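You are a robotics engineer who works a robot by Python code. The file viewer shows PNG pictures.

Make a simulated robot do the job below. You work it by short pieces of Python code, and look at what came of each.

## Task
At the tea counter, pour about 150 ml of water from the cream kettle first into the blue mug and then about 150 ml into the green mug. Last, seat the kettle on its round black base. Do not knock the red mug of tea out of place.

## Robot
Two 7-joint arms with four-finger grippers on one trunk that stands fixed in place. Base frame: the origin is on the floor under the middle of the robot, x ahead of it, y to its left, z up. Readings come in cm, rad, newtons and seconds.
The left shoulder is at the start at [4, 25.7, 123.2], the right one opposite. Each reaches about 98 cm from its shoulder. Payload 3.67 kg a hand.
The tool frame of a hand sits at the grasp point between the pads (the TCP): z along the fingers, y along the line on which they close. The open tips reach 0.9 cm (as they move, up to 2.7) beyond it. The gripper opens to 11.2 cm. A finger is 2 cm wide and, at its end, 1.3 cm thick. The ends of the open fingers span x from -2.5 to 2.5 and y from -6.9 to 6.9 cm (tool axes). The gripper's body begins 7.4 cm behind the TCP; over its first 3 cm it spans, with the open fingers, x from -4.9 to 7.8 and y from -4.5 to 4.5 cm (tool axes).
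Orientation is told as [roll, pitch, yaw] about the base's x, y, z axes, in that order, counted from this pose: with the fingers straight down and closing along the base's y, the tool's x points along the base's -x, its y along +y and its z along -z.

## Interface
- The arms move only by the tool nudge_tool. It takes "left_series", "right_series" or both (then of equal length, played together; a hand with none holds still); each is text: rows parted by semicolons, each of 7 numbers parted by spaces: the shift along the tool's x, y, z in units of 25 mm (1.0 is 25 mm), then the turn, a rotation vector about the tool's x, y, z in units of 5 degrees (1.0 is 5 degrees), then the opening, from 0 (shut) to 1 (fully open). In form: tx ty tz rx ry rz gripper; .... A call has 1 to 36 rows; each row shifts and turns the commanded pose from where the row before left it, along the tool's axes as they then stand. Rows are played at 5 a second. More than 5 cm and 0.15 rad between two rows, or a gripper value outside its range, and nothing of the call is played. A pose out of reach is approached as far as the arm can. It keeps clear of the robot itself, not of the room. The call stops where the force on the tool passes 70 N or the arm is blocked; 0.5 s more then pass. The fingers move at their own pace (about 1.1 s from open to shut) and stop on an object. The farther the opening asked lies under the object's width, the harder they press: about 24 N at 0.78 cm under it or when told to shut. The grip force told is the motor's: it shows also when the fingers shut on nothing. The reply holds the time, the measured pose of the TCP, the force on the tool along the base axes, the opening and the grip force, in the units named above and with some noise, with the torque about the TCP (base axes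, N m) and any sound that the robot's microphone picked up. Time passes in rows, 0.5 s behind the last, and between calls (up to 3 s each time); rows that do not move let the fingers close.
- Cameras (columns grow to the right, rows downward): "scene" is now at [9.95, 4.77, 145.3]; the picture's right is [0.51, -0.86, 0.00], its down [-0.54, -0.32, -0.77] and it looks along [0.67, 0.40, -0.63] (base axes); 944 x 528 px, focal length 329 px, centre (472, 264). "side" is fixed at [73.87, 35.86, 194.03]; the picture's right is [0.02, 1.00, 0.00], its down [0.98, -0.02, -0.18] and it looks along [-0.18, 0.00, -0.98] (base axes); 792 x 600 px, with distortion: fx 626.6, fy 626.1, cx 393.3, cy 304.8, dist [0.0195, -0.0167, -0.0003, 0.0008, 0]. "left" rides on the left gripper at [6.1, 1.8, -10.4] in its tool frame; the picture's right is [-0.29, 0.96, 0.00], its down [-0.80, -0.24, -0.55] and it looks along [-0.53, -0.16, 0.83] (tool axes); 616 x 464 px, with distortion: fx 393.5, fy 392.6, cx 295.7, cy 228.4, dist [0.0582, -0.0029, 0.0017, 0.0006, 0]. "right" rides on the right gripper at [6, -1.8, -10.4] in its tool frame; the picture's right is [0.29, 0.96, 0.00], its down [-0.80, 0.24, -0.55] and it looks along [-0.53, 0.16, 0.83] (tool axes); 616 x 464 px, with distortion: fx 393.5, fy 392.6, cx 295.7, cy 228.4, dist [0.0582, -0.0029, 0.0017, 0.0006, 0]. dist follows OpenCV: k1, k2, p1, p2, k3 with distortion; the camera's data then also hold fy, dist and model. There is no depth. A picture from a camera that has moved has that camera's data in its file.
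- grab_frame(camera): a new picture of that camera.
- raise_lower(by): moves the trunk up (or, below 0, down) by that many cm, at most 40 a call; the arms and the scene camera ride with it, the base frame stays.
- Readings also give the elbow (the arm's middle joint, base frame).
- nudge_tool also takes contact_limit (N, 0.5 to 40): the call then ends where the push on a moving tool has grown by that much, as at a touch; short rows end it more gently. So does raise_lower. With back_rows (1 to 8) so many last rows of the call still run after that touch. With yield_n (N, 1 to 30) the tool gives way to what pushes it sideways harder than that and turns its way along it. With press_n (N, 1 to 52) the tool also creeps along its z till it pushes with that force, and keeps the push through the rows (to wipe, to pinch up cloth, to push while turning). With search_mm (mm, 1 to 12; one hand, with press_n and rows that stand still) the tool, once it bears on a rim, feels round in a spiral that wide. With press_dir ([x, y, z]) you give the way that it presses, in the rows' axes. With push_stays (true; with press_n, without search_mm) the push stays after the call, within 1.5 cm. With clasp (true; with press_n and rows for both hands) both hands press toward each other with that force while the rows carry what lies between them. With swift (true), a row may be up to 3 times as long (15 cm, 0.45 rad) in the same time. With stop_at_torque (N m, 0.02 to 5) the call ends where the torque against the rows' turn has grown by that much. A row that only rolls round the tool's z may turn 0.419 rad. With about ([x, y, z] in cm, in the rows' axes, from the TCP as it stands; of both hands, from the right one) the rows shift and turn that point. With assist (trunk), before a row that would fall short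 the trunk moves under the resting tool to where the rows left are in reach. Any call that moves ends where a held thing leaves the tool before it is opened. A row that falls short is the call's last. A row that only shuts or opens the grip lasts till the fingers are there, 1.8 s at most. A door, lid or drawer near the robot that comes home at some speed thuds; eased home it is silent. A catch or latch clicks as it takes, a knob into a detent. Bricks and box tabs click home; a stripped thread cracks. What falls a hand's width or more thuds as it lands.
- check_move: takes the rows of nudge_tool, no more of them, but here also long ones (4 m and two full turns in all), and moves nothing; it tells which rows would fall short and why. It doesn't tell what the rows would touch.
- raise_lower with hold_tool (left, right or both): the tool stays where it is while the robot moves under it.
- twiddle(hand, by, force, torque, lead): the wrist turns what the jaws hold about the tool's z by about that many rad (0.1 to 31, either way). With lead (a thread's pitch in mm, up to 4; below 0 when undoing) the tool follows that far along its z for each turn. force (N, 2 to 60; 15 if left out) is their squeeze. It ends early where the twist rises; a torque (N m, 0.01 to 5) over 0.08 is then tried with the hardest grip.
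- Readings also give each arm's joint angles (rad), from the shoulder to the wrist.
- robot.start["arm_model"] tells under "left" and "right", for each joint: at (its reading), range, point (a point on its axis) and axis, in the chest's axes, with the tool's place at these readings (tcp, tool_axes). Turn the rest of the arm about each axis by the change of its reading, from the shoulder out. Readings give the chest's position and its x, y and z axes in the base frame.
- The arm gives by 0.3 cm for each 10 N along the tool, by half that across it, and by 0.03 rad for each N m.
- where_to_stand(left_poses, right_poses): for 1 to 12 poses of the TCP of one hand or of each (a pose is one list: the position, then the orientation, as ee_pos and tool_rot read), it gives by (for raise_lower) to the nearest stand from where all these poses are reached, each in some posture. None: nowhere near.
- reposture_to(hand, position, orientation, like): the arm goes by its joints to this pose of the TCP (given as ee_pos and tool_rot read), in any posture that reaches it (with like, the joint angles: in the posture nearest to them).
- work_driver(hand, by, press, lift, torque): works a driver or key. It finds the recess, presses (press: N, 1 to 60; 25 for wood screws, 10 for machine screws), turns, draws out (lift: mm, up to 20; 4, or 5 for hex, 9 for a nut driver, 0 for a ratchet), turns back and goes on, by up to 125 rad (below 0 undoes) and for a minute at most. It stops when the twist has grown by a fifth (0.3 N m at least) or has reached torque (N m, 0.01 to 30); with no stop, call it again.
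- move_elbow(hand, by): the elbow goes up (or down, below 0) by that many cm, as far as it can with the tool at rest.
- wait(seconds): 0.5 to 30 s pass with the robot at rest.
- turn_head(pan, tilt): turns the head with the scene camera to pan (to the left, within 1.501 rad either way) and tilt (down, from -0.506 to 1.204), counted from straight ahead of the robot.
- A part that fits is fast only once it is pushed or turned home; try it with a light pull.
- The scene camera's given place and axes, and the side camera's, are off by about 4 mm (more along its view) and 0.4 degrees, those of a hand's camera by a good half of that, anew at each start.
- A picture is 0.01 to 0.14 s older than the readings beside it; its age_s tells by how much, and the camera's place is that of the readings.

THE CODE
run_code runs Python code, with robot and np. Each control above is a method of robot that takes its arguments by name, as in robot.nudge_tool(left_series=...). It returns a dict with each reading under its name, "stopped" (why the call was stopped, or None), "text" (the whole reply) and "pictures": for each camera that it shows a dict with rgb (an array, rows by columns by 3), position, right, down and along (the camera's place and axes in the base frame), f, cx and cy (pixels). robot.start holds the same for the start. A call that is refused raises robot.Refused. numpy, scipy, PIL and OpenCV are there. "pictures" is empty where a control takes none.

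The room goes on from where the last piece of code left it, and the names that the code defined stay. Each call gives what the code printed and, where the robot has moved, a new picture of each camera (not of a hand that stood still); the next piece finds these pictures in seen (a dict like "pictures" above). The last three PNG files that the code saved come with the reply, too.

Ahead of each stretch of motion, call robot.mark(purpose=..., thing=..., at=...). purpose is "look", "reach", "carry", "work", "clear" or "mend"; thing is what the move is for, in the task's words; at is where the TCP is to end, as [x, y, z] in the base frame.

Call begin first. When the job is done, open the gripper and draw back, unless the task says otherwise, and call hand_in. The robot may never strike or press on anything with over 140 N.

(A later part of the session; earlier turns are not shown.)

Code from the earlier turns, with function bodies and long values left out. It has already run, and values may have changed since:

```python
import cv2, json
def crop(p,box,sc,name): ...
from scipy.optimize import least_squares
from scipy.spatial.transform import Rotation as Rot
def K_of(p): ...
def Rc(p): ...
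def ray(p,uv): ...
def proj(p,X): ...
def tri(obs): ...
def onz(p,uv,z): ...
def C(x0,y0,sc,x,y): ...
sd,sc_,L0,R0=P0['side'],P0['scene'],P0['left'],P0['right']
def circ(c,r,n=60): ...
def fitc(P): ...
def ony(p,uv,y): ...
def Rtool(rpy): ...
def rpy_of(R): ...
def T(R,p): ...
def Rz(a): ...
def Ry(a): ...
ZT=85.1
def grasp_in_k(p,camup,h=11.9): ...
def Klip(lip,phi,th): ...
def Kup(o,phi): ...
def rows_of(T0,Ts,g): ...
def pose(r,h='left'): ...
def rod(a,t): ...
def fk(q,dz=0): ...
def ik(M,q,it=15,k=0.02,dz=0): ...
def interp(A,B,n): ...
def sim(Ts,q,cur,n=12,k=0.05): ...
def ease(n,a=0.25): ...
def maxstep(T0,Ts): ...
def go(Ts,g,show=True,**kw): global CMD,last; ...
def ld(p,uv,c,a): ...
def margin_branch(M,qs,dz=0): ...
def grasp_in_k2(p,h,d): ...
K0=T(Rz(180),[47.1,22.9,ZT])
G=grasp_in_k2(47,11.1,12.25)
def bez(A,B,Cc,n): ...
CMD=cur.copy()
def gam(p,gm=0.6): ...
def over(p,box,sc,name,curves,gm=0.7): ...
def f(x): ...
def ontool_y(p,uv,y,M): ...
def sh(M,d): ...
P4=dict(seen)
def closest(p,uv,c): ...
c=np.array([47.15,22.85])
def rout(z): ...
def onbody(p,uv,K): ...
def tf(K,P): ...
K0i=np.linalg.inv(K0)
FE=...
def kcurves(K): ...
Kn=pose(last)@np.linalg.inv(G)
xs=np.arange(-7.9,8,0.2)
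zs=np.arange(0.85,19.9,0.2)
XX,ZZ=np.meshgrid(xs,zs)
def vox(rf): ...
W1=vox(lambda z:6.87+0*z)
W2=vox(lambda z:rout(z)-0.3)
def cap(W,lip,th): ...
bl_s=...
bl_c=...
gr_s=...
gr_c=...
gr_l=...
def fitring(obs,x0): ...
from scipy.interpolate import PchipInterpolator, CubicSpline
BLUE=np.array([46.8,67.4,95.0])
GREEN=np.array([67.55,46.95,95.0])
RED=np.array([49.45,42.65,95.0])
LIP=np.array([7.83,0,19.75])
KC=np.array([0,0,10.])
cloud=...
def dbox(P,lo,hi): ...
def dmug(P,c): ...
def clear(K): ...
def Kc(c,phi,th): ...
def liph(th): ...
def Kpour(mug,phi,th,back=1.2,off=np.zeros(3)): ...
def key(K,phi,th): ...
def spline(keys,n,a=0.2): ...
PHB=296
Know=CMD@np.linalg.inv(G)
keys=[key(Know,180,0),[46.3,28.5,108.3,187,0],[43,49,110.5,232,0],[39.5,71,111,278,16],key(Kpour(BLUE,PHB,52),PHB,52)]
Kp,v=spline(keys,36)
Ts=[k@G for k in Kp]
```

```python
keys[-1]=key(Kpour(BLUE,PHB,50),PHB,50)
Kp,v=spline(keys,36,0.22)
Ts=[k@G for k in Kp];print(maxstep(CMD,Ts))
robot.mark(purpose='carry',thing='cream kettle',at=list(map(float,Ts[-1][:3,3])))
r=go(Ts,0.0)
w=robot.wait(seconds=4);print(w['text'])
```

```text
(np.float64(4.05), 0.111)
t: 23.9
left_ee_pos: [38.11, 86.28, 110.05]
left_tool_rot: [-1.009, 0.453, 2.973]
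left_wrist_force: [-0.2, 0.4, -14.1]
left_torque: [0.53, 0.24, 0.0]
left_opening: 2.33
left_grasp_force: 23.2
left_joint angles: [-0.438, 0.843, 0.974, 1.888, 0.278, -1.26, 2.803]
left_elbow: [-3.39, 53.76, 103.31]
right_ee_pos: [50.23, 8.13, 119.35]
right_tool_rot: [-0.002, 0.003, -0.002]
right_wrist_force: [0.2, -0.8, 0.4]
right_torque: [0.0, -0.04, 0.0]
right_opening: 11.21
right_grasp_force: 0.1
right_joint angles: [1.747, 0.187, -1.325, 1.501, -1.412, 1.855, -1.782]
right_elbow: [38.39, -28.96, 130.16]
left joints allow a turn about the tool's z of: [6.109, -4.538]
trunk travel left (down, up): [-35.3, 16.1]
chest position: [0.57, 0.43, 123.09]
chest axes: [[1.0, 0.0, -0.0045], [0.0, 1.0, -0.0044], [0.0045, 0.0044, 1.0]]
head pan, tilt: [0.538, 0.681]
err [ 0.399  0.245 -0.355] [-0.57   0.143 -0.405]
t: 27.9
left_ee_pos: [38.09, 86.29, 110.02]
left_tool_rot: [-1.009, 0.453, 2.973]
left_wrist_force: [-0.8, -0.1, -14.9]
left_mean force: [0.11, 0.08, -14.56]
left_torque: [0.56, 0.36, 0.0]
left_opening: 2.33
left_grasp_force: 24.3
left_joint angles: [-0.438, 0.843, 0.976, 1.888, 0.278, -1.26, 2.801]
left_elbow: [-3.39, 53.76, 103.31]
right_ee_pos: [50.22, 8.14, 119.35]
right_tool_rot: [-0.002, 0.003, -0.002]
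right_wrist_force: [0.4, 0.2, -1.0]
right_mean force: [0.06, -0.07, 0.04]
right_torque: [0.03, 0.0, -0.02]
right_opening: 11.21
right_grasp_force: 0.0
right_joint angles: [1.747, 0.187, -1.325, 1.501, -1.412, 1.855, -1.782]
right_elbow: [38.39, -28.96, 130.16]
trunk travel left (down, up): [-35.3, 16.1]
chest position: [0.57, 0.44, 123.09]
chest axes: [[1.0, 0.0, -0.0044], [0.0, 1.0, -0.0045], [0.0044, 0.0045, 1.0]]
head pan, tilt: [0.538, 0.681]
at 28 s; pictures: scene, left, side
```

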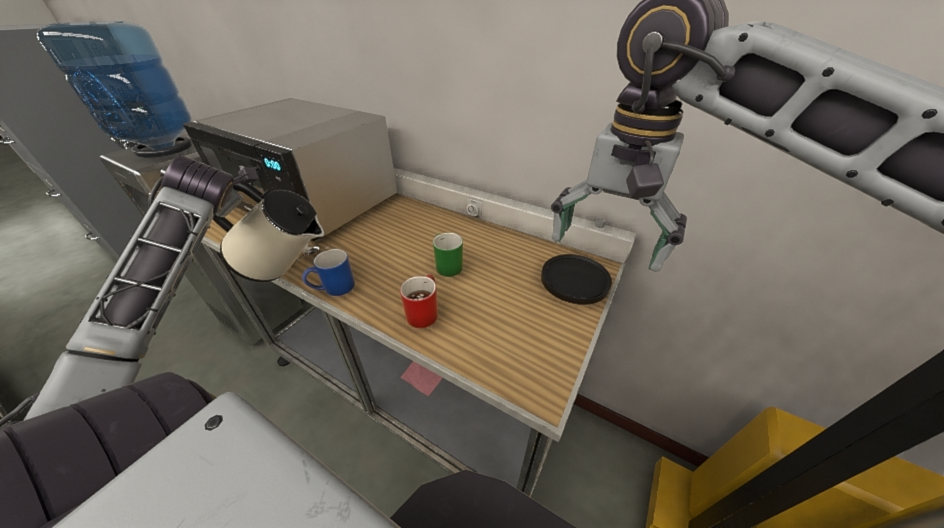

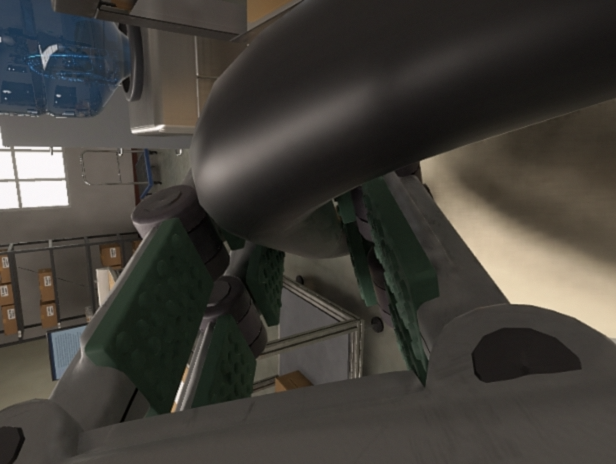

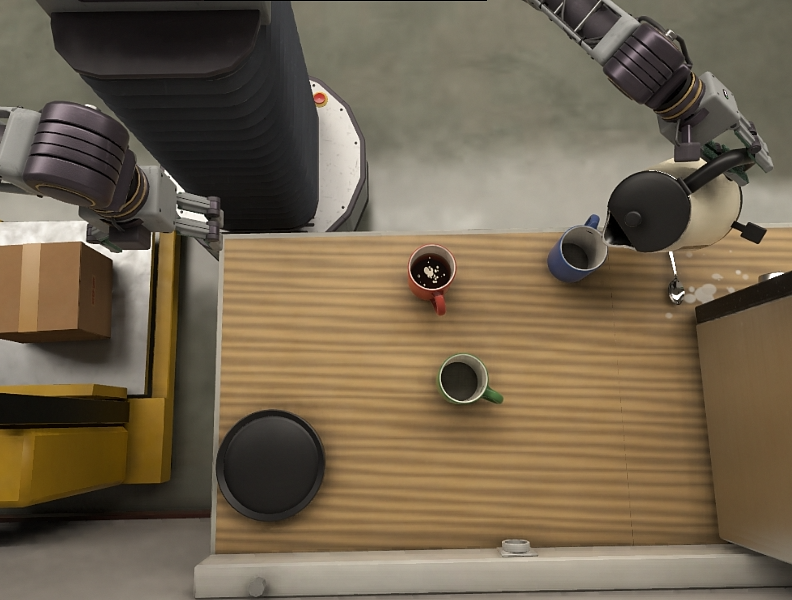

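```python
P5=dict(seen);last=w
Kn=pose(last)@np.linalg.inv(G)
fe=lambda K:[tf(K,np.array(list(FE.values())))]
over(P5['side'],(540,130,780,300),5,'a.png',fe(Kn)+[circ(BLUE,4,24)])
over(P5['scene'],(210,170,370,305),7,'b.png',fe(Kn)+[circ(BLUE,4,24)])
print(tf(Kn,LIP))
```

```text
[[ 46.504  68.576 100.352]]
at 28 s; pictures: a.png, b.png
```

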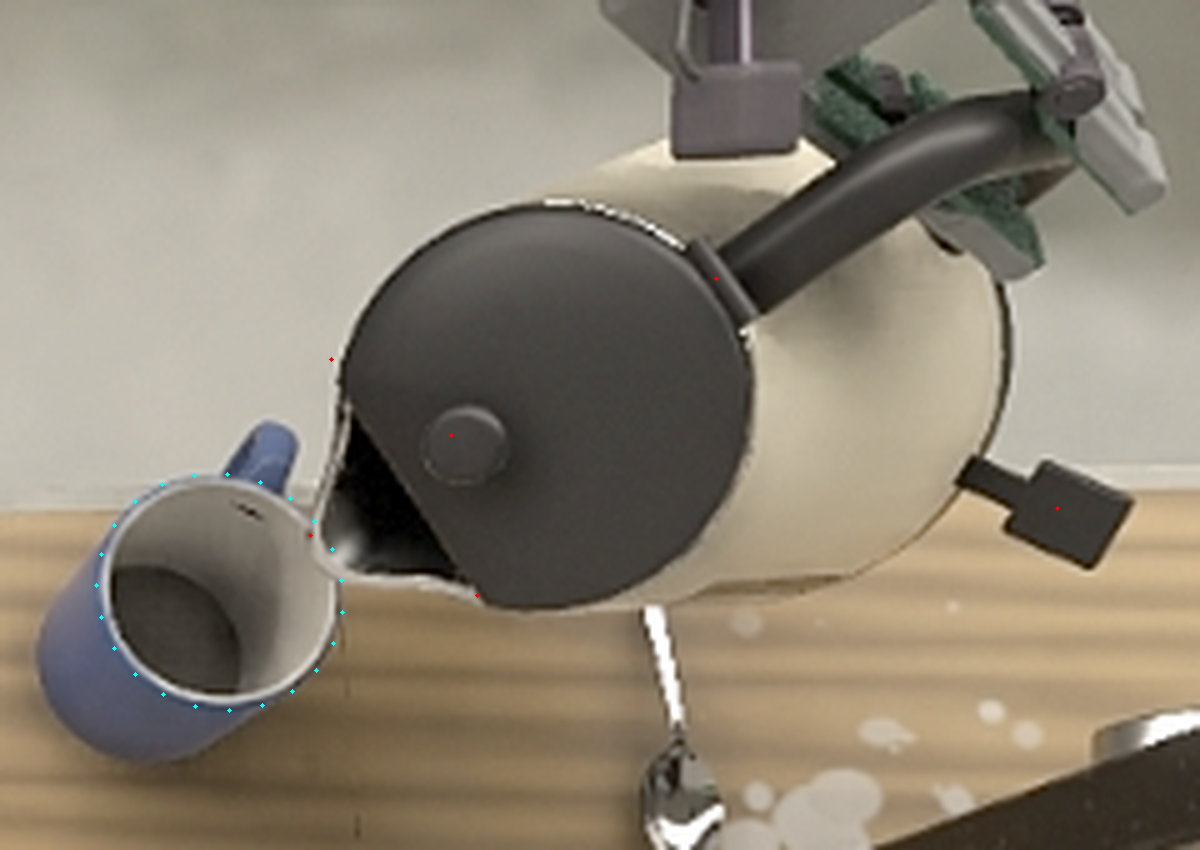

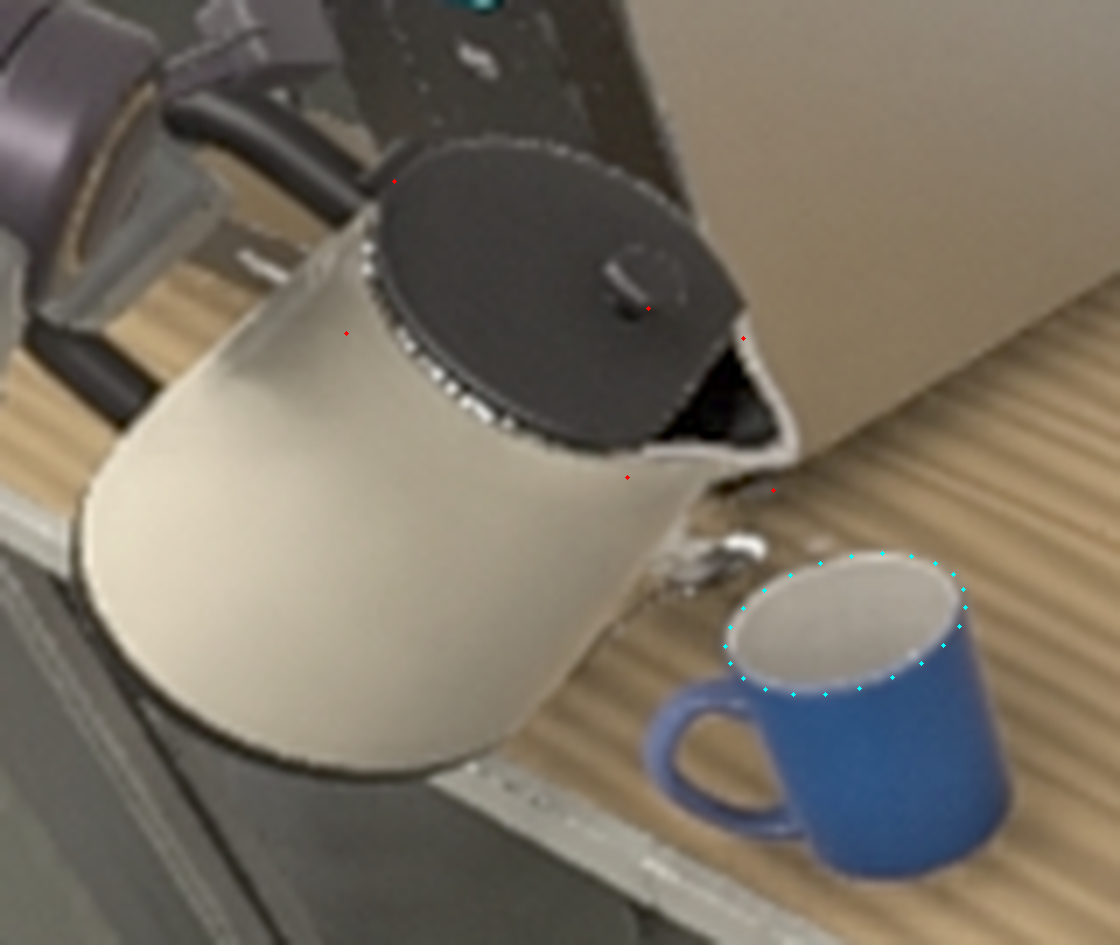

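```python
def fitK(obs,K,prior=0.3):
    def mk(x): return K@T(np.eye(3),G[:3,3])@T(Rot.from_rotvec(x[:3]).as_matrix(),x[3:])@T(np.eye(3),-G[:3,3])
    def f(x): return np.r_[np.concatenate([proj(p,tf(mk(x),FE[n])[0])-np.array(u) for p,n,u in obs]),x[3:]/prior]
    s=least_squares(f,np.zeros(6));print('d',np.degrees(s.x[:3]),s.x[3:],'res',np.round(s.fun,1));return mk(s.x)
def ang(K): return Rot.from_matrix(K[:3,:3]).as_euler('ZYX',degrees=True)
a,b=P5['side'],P5['scene']
obs=[(a,n,C(540,130,5,*u)) for n,u in dict(knob=(463,446),spout=(324,560),hinge=(724,280),lever=(1070,514),cR=(346,398),cL=(481,600)).items()]+[(b,n,C(210,170,7,*u)) for n,u in dict(knob=(649,274),spout=(790,455),hinge=(392,165),cR=(645,444),cL=(745,305)).items()]
Kf=fitK(obs,Kn);print(ang(Kf),ang(Kn),tf(Kf,LIP))
print(tri([(a,C(540,130,5,324,560)),(b,C(210,170,7,790,455))]))
```

```text
d [ 0.576 -1.839  3.226] [-0.019 -0.071  0.173] res [ 0.3  0.2 -0.3  0.1  0.2 -0.4 -0.1  0.4 -1.8 -3.5  3.   2.3  0.9  0.8  0.1  0.1  0.2  0.   0.2  0.9  0.8 -0.2 -0.1 -0.2  0.6]
[-60.046  47.623   3.598] [-64.848  49.547  -0.581] [[ 47.55   68.629 101.132]]
(array([ 47.575,  68.701, 101.137]), [array([-0.,  0.]), array([-0.1, -0. ])])
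at 28 s; pictures: none, as the robot has not moved
```

```python
G0=G.copy()
GM=np.linalg.inv(Kf)@pose(last)   # against the measured pose
G=np.linalg.inv(Kf)@CMD           # against the commanded pose
PHB=298
def lipinterp(KA,KB,ts):
    rv=Rot.from_matrix(KA[:3,:3].T@KB[:3,:3]).as_rotvec();la,lb=tf(KA,LIP)[0],tf(KB,LIP)[0];out=[]
    for t in ts:
        R=KA[:3,:3]@Rot.from_rotvec(rv*t).as_matrix();out.append(T(R,la*(1-t)+lb*t-R@LIP))
    return out
TH=57
Ts=[k@G for k in lipinterp(Kf,Kpour(BLUE,PHB,TH),ease(10,0.35))]
print(robot.check_move(left_series=rows_of(CMD,Ts+[Kpour(BLUE,PHB,th)@G for th in range(60,92,2)],0))['text'])
robot.mark(purpose='work',thing='pour water into the blue mug',at=list(map(float,(Kpour(BLUE,PHB,70)@G)[:3,3])))
r=go(Ts+[Ts[-1]]*4,0.0)
def look(r,mug,b1,b2,s1=7,s2=10):
    Kn=pose(r)@np.linalg.inv(GM);pp=r['pictures']
    over(pp['side'],b1,s1,'a.png',fe(Kn));over(pp['scene'],b2,s2,'b.png',fe(Kn));print('kettle',ang(Kn),tf(Kn,LIP)-mug)
BB1=(535,185,685,295);BB2=(275,205,370,305)
look(r,BLUE,BB1,BB2)
```

```text
every row is in reach
t: 30.8
left_ee_pos: [37.59, 84.71, 111.04]
left_tool_rot: [-1.121, 0.321, 2.942]
left_wrist_force: [-0.3, 0.5, -15.8]
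left_mean force: [-0.04, -0.04, -14.33]
left_torque: [0.32, 0.18, 0.0]
left_opening: 2.33
left_grasp_force: 24.0
left_joint angles: [-0.293, 0.749, 0.899, 1.957, 0.065, -1.321, 2.639]
left_elbow: [-0.94, 51.41, 99.6]
right_ee_pos: [50.22, 8.14, 119.35]
right_tool_rot: [-0.002, 0.003, -0.002]
right_wrist_force: [0.0, 0.4, -0.4]
right_mean force: [0.26, 0.14, 0.15]
right_torque: [0.0, -0.03, 0.02]
right_opening: 11.21
right_grasp_force: 0.0
right_joint angles: [1.747, 0.185, -1.325, 1.501, -1.414, 1.855, -1.782]
right_elbow: [38.39, -28.96, 130.16]
left joints allow a turn about the tool's z of: [6.109, -4.712]
trunk travel left (down, up): [-35.3, 16.1]
chest position: [0.57, 0.43, 123.1]
chest axes: [[1.0, 0.0, -0.0045], [0.0, 1.0, -0.0043], [0.0045, 0.0043, 1.0]]
head pan, tilt: [0.538, 0.681]
err [ 0.228  0.345 -0.308] [-0.531  0.068 -0.581]
Traceback (most recent call last):
  File "code26", line 20, in <module>
    look(r,BLUE,BB1,BB2)
    ~~~~^^^^^^^^^^^^^^^^
  File "code26", line 18, in look
    over(pp['side'],b1,s1,'a.png',fe(Kn));over(pp['scene'],b2,s2,'b.png',fe(Kn));print('kettle',ang(Kn),tf(Kn,LIP)-mug)
         ~~^^^^^^^^
KeyError: 'side'
at 31 s; pictures: scene, left, side
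```

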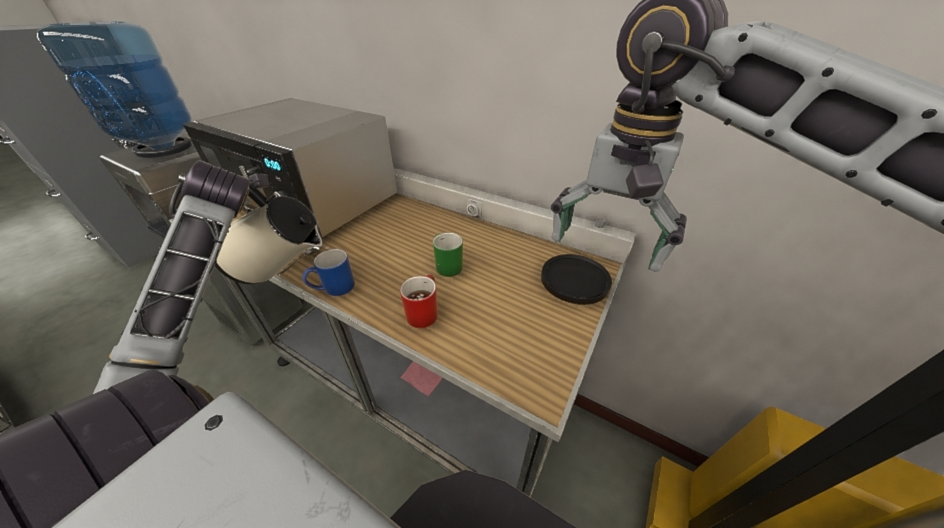

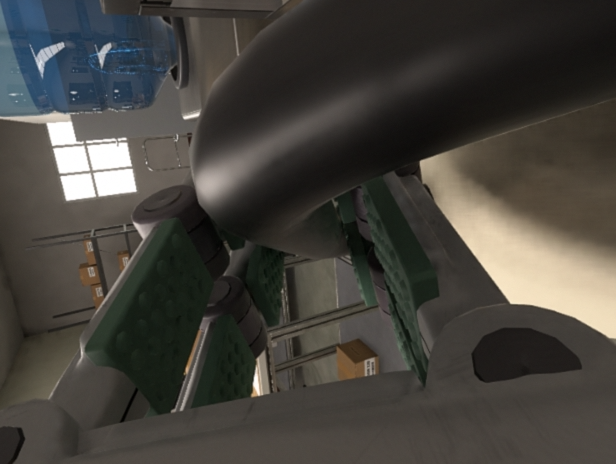

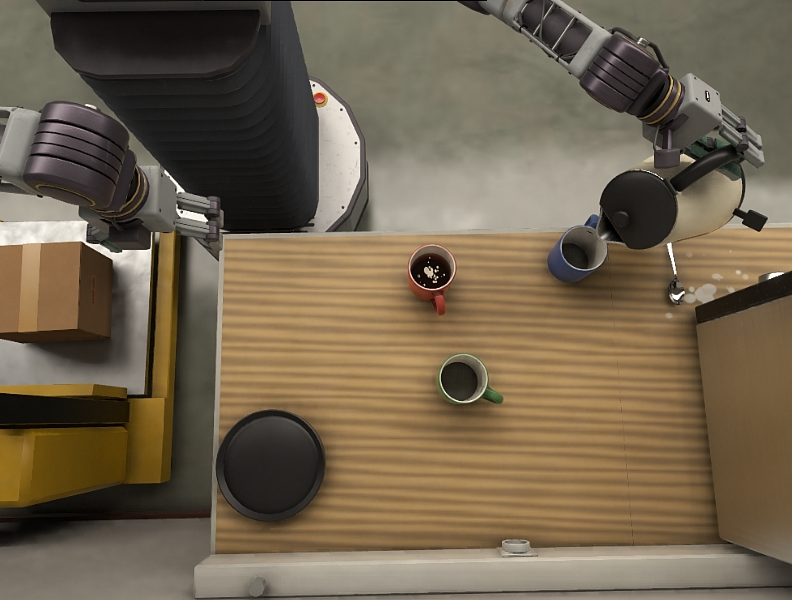

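```python
print(last['pictures'].keys())
def grab(c): return robot.grab_frame(camera=c)['pictures'][c]
def look(r,mug,b1,b2,s1=7,s2=10,pp=None):
    Kn=pose(r)@np.linalg.inv(GM)
    if pp is None: pp={c:grab(c) for c in ['side','scene']}
    over(pp['side'],b1,s1,'a.png',fe(Kn));over(pp['scene'],b2,s2,'b.png',fe(Kn));print('kettle',ang(Kn),tf(Kn,LIP)-mug);return pp
P6=look(last,BLUE,BB1,BB2,pp=dict(seen))
```

```text
dict_keys([])
kettle [-62.05   57.02    0.253] [[-0.716  1.074  4.013]]
at 31 s; pictures: a.png, b.png
```

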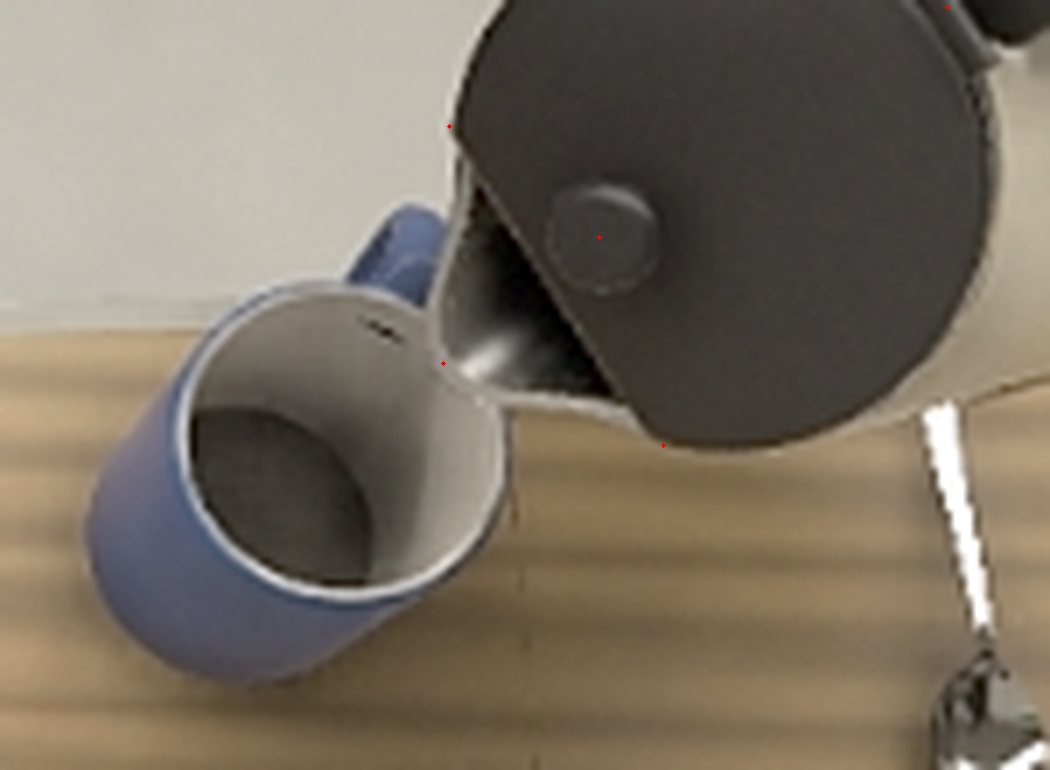

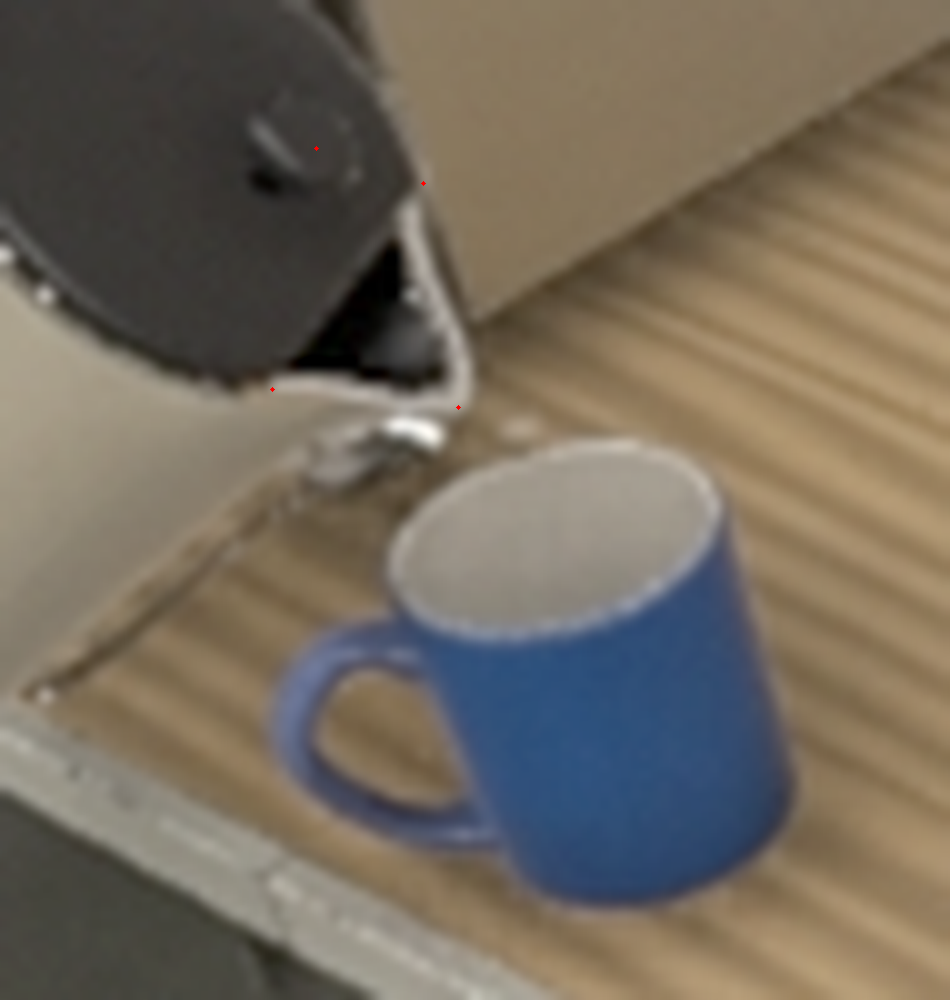

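```python
def mask_of(p,mug,excl):
    uv=proj(p,circ(mug,3.2,30));m=np.zeros(p['rgb'].shape[:2],np.uint8);cv2.fillPoly(m,[np.round(uv).astype(np.int32)],1)
    for K in excl:
        h=cv2.convexHull(np.round(proj(p,tf(K,cloud))).astype(np.int32));cv2.fillPoly(m,[h],0);cv2.polylines(m,[h],True,0,7)
    return m>0
def dif(p,q,m):
    a=cv2.GaussianBlur(np.asarray(p['rgb']).astype(np.float32),(0,0),0.8)[m];b=cv2.GaussianBlur(np.asarray(q['rgb']).astype(np.float32),(0,0),0.8)[m]
    d=np.abs(a*b.mean()/a.mean()-b).mean(1);return int((d>10).sum()),round(float(d.max()),1)
base_keys=set(last.keys())
F0=14.56;prev=P6['side'];HIST=[]
while TH<75:
    th2=TH+1.5
    r=go([Kpour(BLUE,PHB,t)@G for t in [TH+0.5,TH+1.0,th2,th2,th2]],0.0,show=False)
    p=grab('side');m=mask_of(p,BLUE,[Kpour(BLUE,PHB,t) for t in (TH,th2)]);TH=th2
    d=dif(p,prev,m);prev=p;ml=(F0+r['left_mean force'][2])/9.81*1000
    extra={k:r[k] for k in r if k not in base_keys};HIST.append((r['t'],TH,ml,p))
    print(r['t'],TH,round(ml),d,m.sum(),r['left_torque'],r['left_opening'],extra,r['stopped'])
    if d[0]>12 or ml>55 or extra or r['stopped']: break
P7=look(last,BLUE,BB1,BB2,pp={'side':p,'scene':grab('scene')})
```

```text
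32.3 58.5 14 (0, 3.5) 1115 [0.3, 0.15, 0.0] 2.33 {} None
33.7 60.0 6 (0, 3.6) 1103 [0.27, 0.14, 0.0] 2.33 {} None
35.0 61.5 20 (0, 5.2) 1085 [0.22, 0.13, -0.03] 2.33 {} None
36.2 63.0 -5 (0, 5.1) 1079 [0.19, 0.11, 0.01] 2.33 {} None
37.6 64.5 27 (0, 2.5) 1063 [0.19, 0.1, 0.0] 2.33 {} None
39.1 66.0 5 (0, 3.0) 1050 [0.12, 0.06, 0.0] 2.33 {} None
40.3 67.5 11 (0, 3.0) 1043 [0.09, 0.05, -0.01] 2.33 {} None
41.5 69.0 5 (0, 1.7) 1025 [0.04, 0.07, 0.01] 2.33 {} None
42.9 70.5 25 (79, 55.0) 1022 [0.01, 0.0, 0.01] 2.33 {} None
kettle [-62.016  70.6     0.236] [[-0.79   0.856  2.367]]
at 43 s; pictures: scene, left, side, a.png, b.png
```

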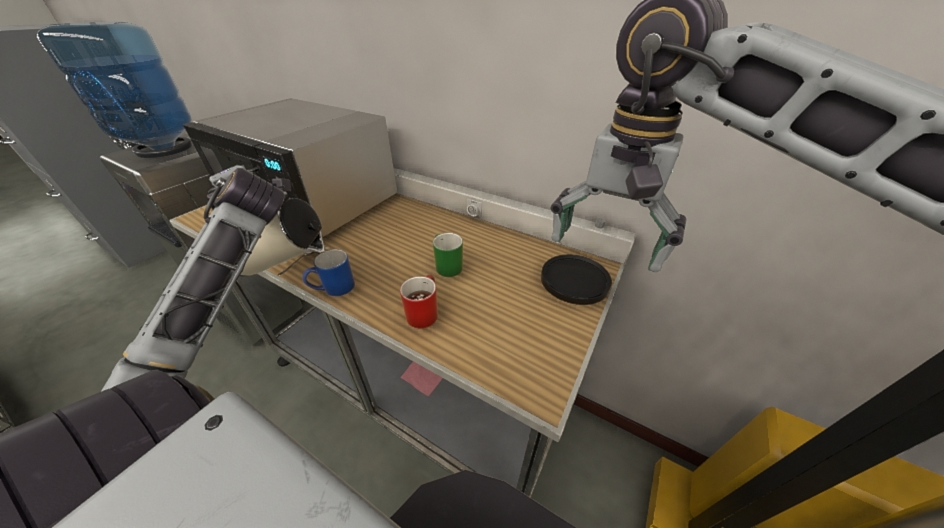

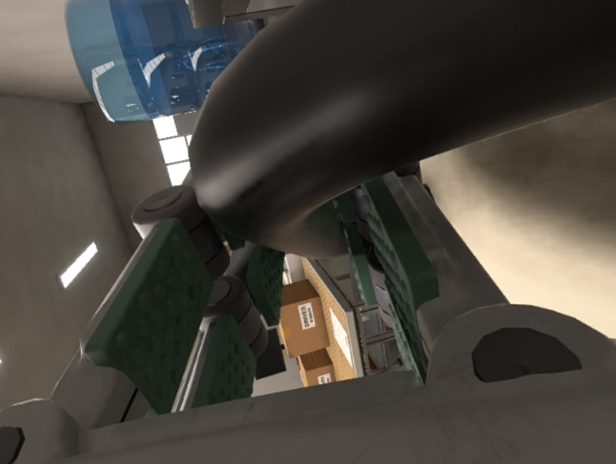

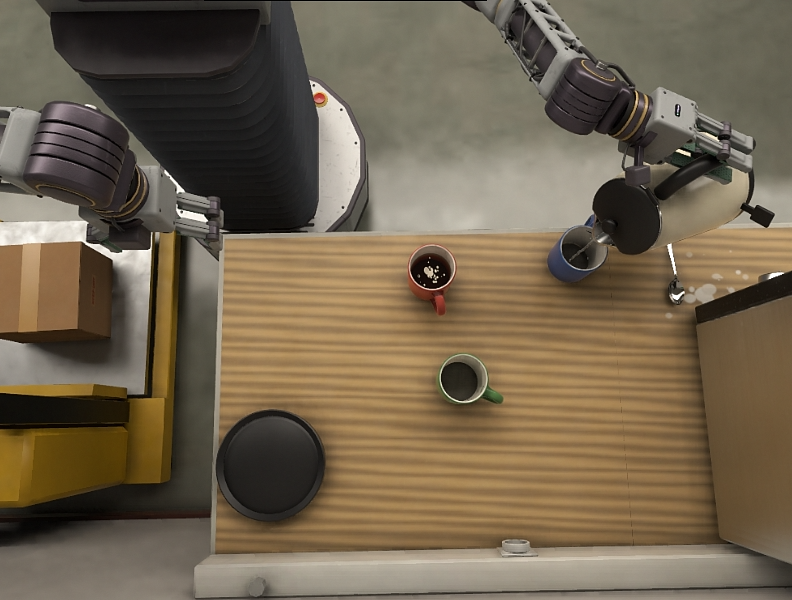

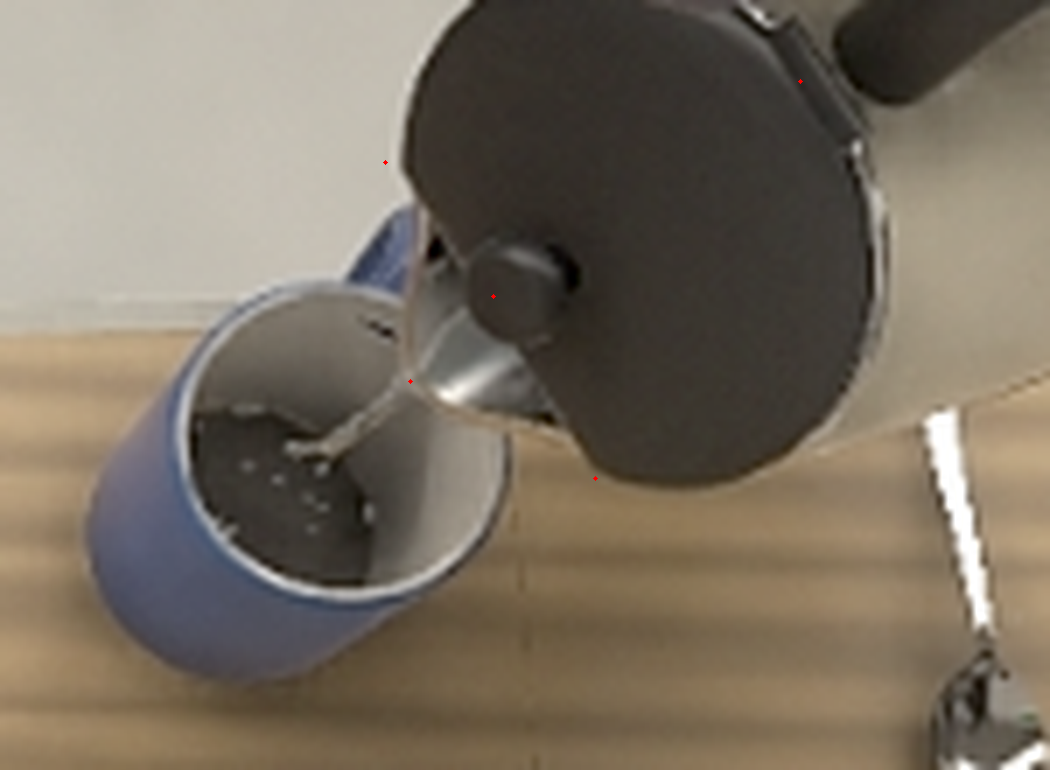

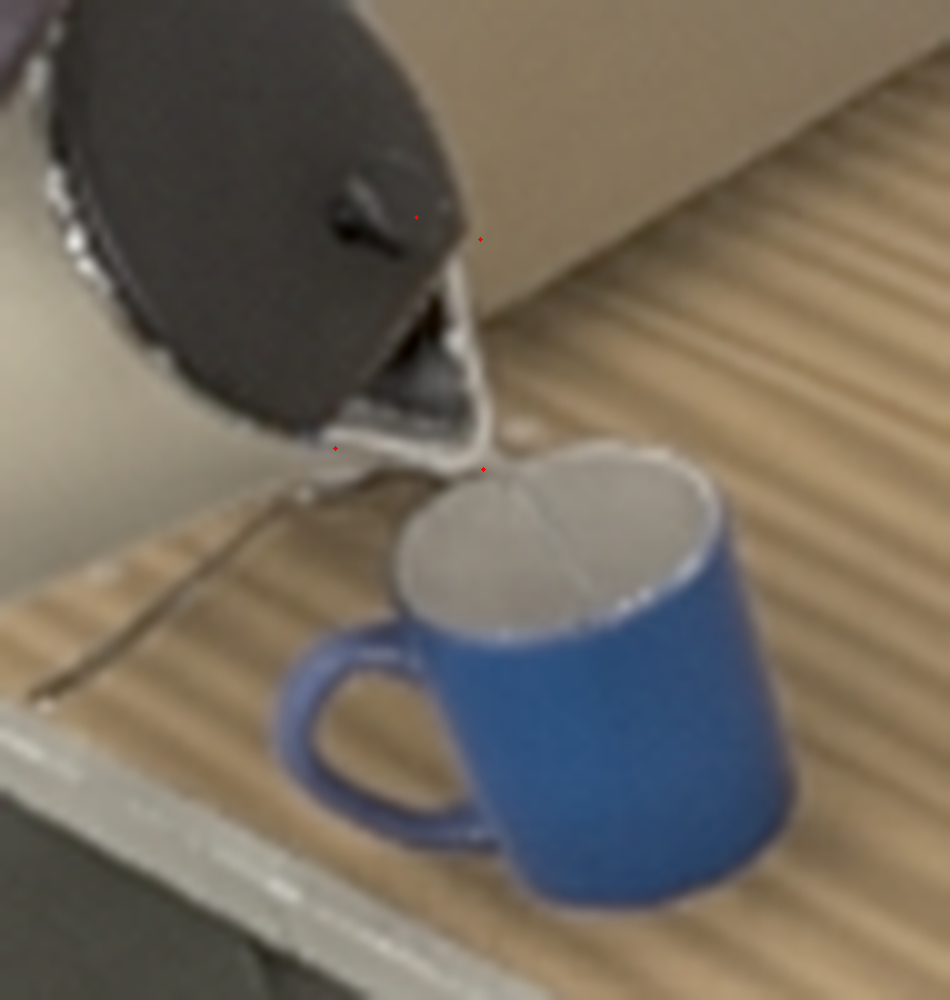

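```python
F0=14.49
def simflow(x,tt,tth,tend):
    th0,lk,sl=x;ts=np.arange(tt[0],tend+0.1,0.1);ths=np.interp(ts-0.25,tt,tth);V=0;Vs=[];Q=0;k=np.exp(lk)
    for th in ths:
        ex=max(0,sl*(th-th0)-V);Q=min(k*ex**1.5,ex/0.1);V+=Q*0.1;Vs.append(V)
    return ts,np.array(Vs),Q
def fitflow(x,tt,tth,meas,tnow,pri,sig):
    def f(x):
        ts,Vs,Q=simflow(x,tt,tth,tnow)
        return np.r_[[(np.interp(t,ts,Vs)-v)/s for t,v,s in meas],(x-pri)/sig]
    s=least_squares(f,x,max_nfev=15);ts,Vs,Q=simflow(s.x,tt,tth,tnow);return s.x,Vs[-1],Q
def ml_of(r): return (F0+r['left_mean force'][2])/9.81*1000
def tilt_to(mug,phi,th2,n,still=3):
    global TH
    r=go([Kpour(mug,phi,TH+(th2-TH)*t)@G for t in list(ease(n,0.25))+[1]*still],0.0,show=False)
    t1=r['t']-0.5-0.2*still;tt.extend([t1-0.2*n,t1]);tth.extend([TH,th2]);TH=th2;return r
def pourloop(mug,phi,thfirst,nfirst,pri,sig,thmax,target=150):
    x=pri.copy();r=tilt_to(mug,phi,thfirst,nfirst);meas.append((r['t']-0.45,ml_of(r),17))
    for i in range(30):
        x,V,Q=fitflow(x,tt,tth,meas,r['t'],pri,sig)
        print(r['t'],TH,'meas',round(meas[-1][1]),'V',round(V),'Q',round(Q,1),np.round(x,2))
        if V+Q*1.1>=target-2 or meas[-1][1]>target+30: break
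        if Q<7 and V<target-15 and TH<thmax:
            r=tilt_to(mug,phi,TH+0.6,2);meas.append((r['t']-0.45,ml_of(r),17))
        else:
            r=robot.wait(seconds=0.8);meas.append((r['t']-0.4,ml_of(r),18))
    return x
tt=[41.0,41.5,42.1];tth=[69,69,70.5];meas=[(42.6,15,18)]
xB=pourloop(BLUE,PHB,73.3,7,np.array([69.6,np.log(0.03),41]),np.array([0.6,1.2,3]),76)
THB_end=TH
r=tilt_to(BLUE,PHB,TH-6,4,0)
w=robot.wait(seconds=6);print('final',ml_of(w),w['left_mean force'],w['t'])
P8=look(w,BLUE,BB1,BB2)
```

```text
48.2 73.3 meas 12 V 31 Q 13.3 [69.82 -4.5  40.74]
49.1 73.3 meas 48 V 49 Q 12.6 [69.8 -4.3 40.8]
50.0 73.3 meas 54 V 59 Q 10.6 [69.8 -4.3 40.8]
50.8 73.3 meas 74 V 70 Q 9.5 [69.8  -4.2  40.88]
51.7 73.3 meas 85 V 81 Q 7.9 [69.8  -4.15 40.97]
52.5 73.3 meas 82 V 87 Q 6.8 [69.8  -4.16 40.95]
54.4 73.89999999999999 meas 65 V 95 Q 8.4 [69.88 -4.22 40.44]
55.2 73.89999999999999 meas 100 V 102 Q 7.2 [69.87 -4.21 40.47]
56.1 73.89999999999999 meas 101 V 107 Q 6.1 [69.88 -4.21 40.41]
57.2 74.49999999999999 meas 107 V 117 Q 8.5 [69.89 -4.22 40.29]
58.1 74.49999999999999 meas 85 V 120 Q 7.1 [69.93 -4.24 39.64]
59.0 74.49999999999999 meas 123 V 125 Q 6.2 [69.93 -4.24 39.66]
60.3 75.09999999999998 meas 130 V 136 Q 8.4 [69.93 -4.24 39.61]
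61.2 75.09999999999998 meas 142 V 144 Q 7.0 [69.93 -4.24 39.65]
final 141.69215086646284 [0.03, -0.08, -13.1] 68.5
kettle [-61.407  69.485   1.122] [[-0.603  1.017  2.331]]
at 69 s; pictures: scene, left, side, a.png, b.png
```

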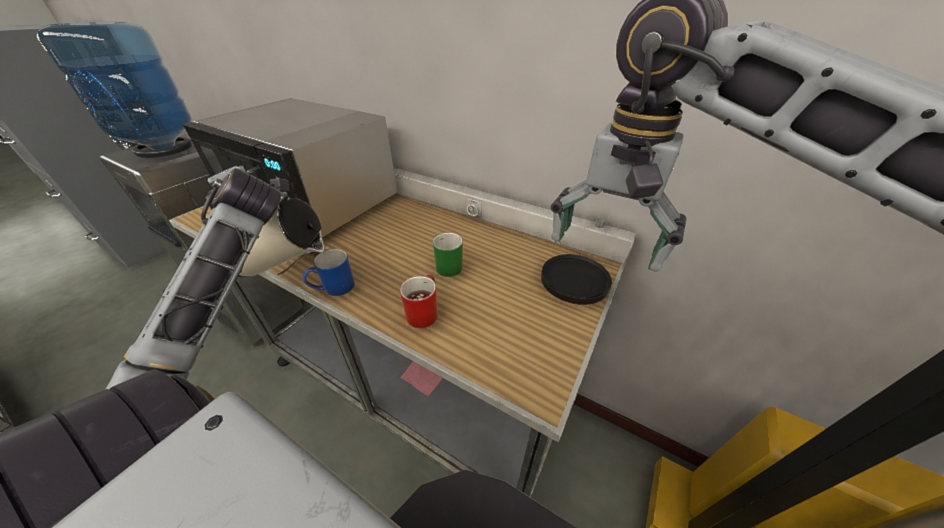

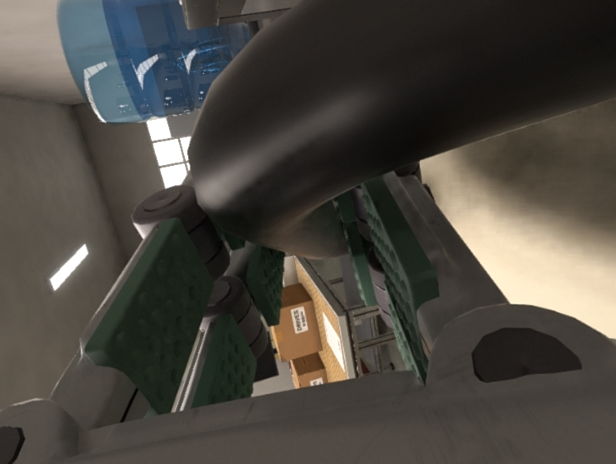

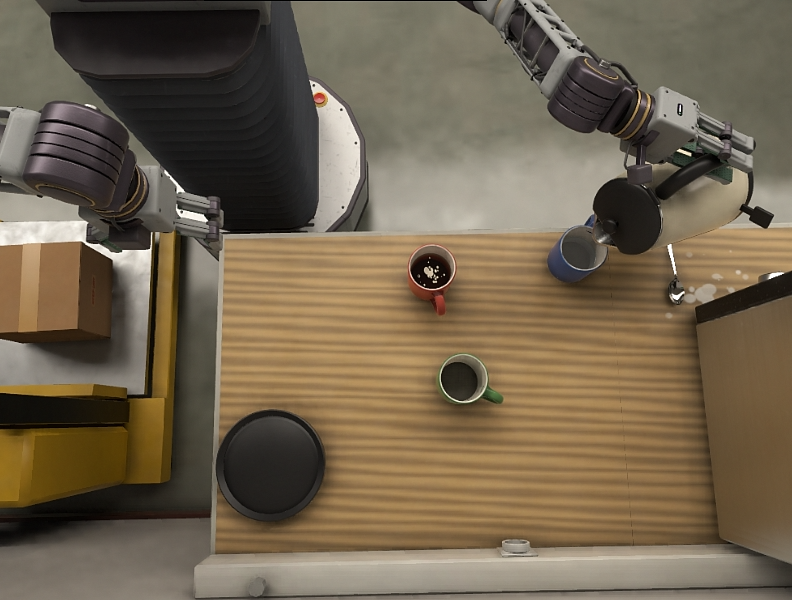

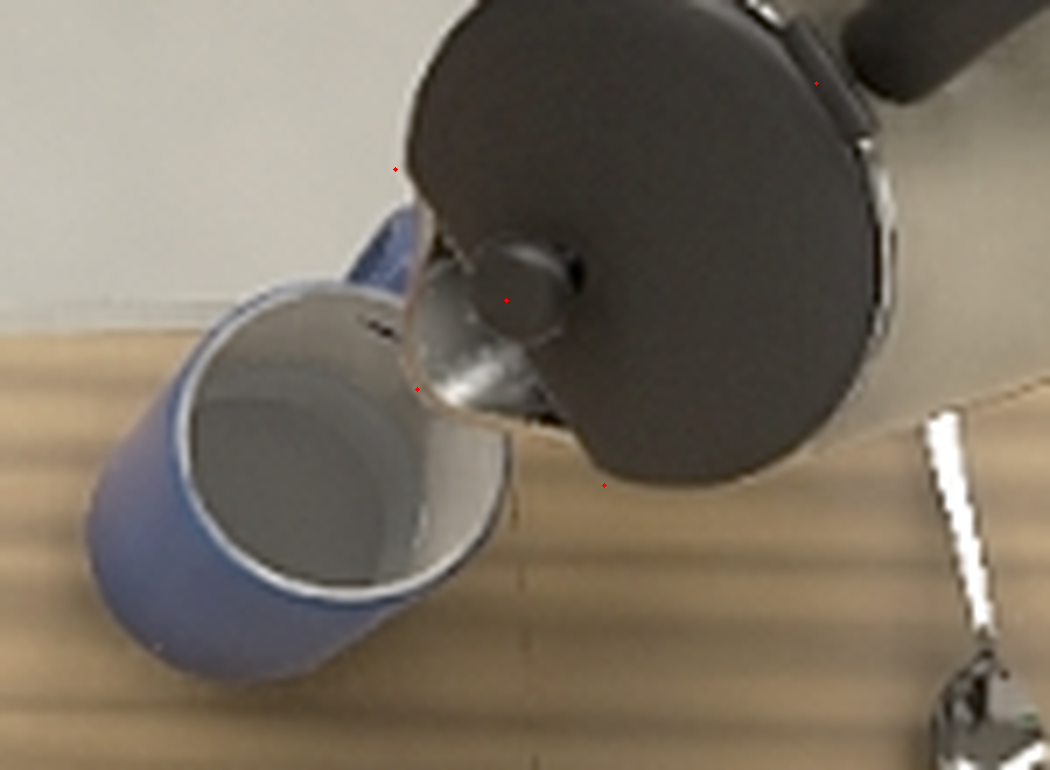

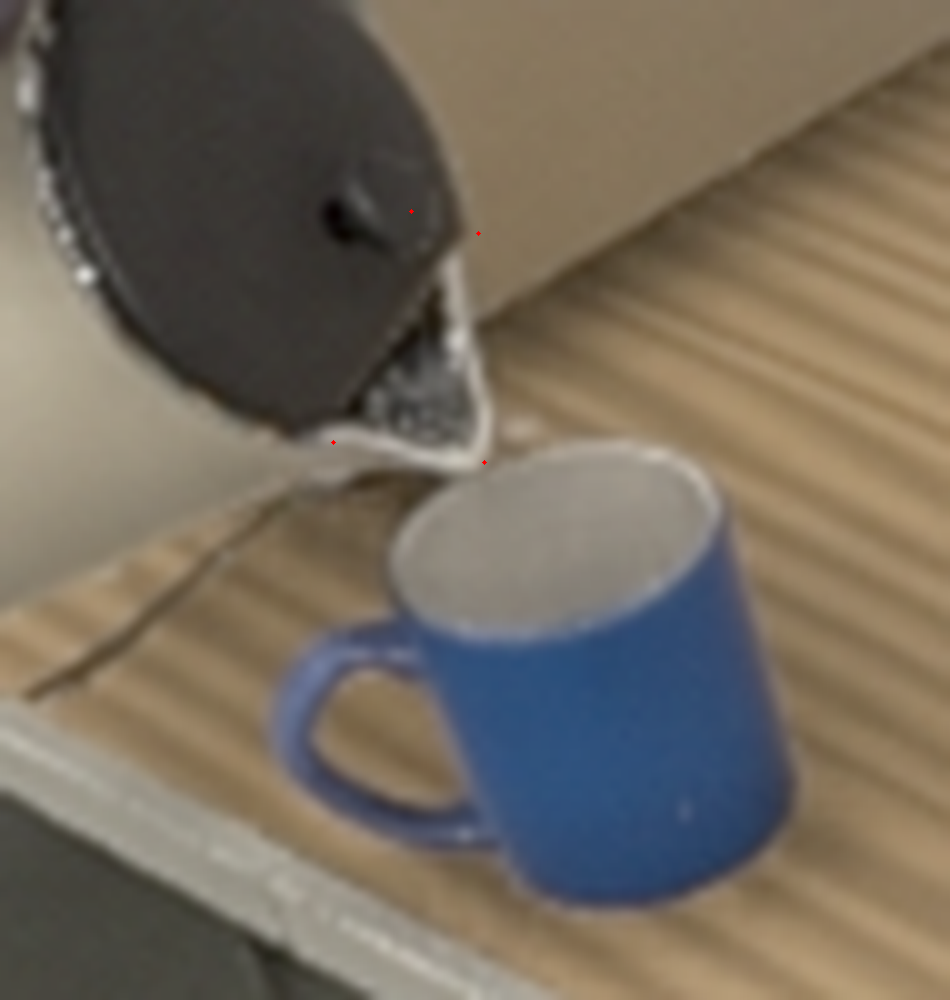

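```python
last=w;F1=13.10
ims=[np.asarray(grab('side')['rgb']).astype(float) for i in range(3)]
av=dict(P8['side']);av['rgb']=np.mean(ims,0)
inner=[C(535,185,7,*u) for u in [(340,294),(260,315),(205,375),(190,440),(212,510),(270,568),(350,589),(430,568),(485,510),(499,450)]]
ci,ri,_=fitc(onz(sd,inner,95.0));print(ci,ri)
def level(us,ci,r_):
    out=[]
    for u in us:
        zz=np.arange(84,95,0.02);d=[np.linalg.norm(onz(sd,u,z)[:2]-ci) for z in zz];out.append(round(zz[np.argmax(np.array(d)<r_)],2))
    return out
for r_ in [ri,ri-0.15]:
    print('floor',level([C(535,185,7,*u) for u in [(240,407),(310,427),(355,475),(372,530)]],ci,r_))
    print('water',level([C(535,185,7,*u) for u in [(270,361),(350,386),(410,455),(428,520)]],ci,r_))
e=dict(av);e['rgb']=np.clip((av['rgb']-35)*3,0,255)
over(e,(555,220,615,280),16,'a.png',[circ([*ci,85.8],ri-0.1,30),circ([*ci,89.6],ri-0.05,30)],1.0)
a,b=P8['side'],P8['scene']
obs=[(a,n,C(535,185,7,*u)) for n,u in dict(knob=(517,293),spout=(418,386),hinge=(828,76),cR=(410,192),cL=(578,455)).items()]+[(b,n,C(275,205,10,*u)) for n,u in dict(knob=(398,200),spout=(478,462),cR=(318,430),cL=(467,232)).items()]
Kf=fitK(obs[:3]+obs[5:],pose(last)@np.linalg.inv(GM),0.1);print(ang(Kf),tf(Kf,LIP)-BLUE);print(last['text'])
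```

```text
[46.769 67.46 ] 3.5623290361235025
floor [np.float64(85.58), np.float64(85.84), np.float64(85.72), np.float64(85.52)]
water [np.float64(89.58), np.float64(89.42), np.float64(89.38), np.float64(89.92)]
floor [np.float64(86.06), np.float64(86.22), np.float64(86.1), np.float64(85.96)]
water [np.float64(90.1), np.float64(89.78), np.float64(89.76), np.float64(90.46)]
d [-0.664 -0.36  -0.563] [-0.126 -0.003 -0.111] res [-0.7  0.2  0.2 -0.5 -0.4  0.5  0.6  0.4  0.  -0.3  0.9  0.6  0.5 -0.2 -1.3 -0.  -1.1]
[-62.999  69.126  -1.031] [[-0.719  1.013  2.5  ]]
t: 68.5
left_ee_pos: [39.09, 81.96, 113.03]
left_tool_rot: [-1.295, 0.183, 2.896]
left_wrist_force: [0.6, 0.1, -13.0]
left_mean force: [0.03, -0.08, -13.1]
left_torque: [0.01, 0.03, 0.04]
left_opening: 2.33
left_grasp_force: 23.9
left_joint angles: [-0.309, 0.754, 0.805, 2.023, -0.141, -1.316, 2.632]
left_elbow: [-1.22, 51.12, 99.59]
right_ee_pos: [50.22, 8.13, 119.36]
right_tool_rot: [-0.002, 0.003, -0.002]
right_wrist_force: [-0.4, -0.2, 0.4]
right_mean force: [-0.06, 0.09, -0.01]
right_torque: [0.05, 0.01, 0.03]
right_opening: 11.21
right_grasp_force: 0.1
right_joint angles: [1.747, 0.185, -1.325, 1.499, -1.414, 1.855, -1.782]
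right_elbow: [38.58, -29.45, 130.0]
trunk travel left (down, up): [-35.3, 16.1]
chest position: [0.53, 0.42, 123.11]
chest axes: [[1.0, 0.0, -0.0044], [0.0, 1.0, -0.0041], [0.0044, 0.0041, 1.0]]
head pan, tilt: [0.538, 0.681]
at 69 s; pictures: a.png
```

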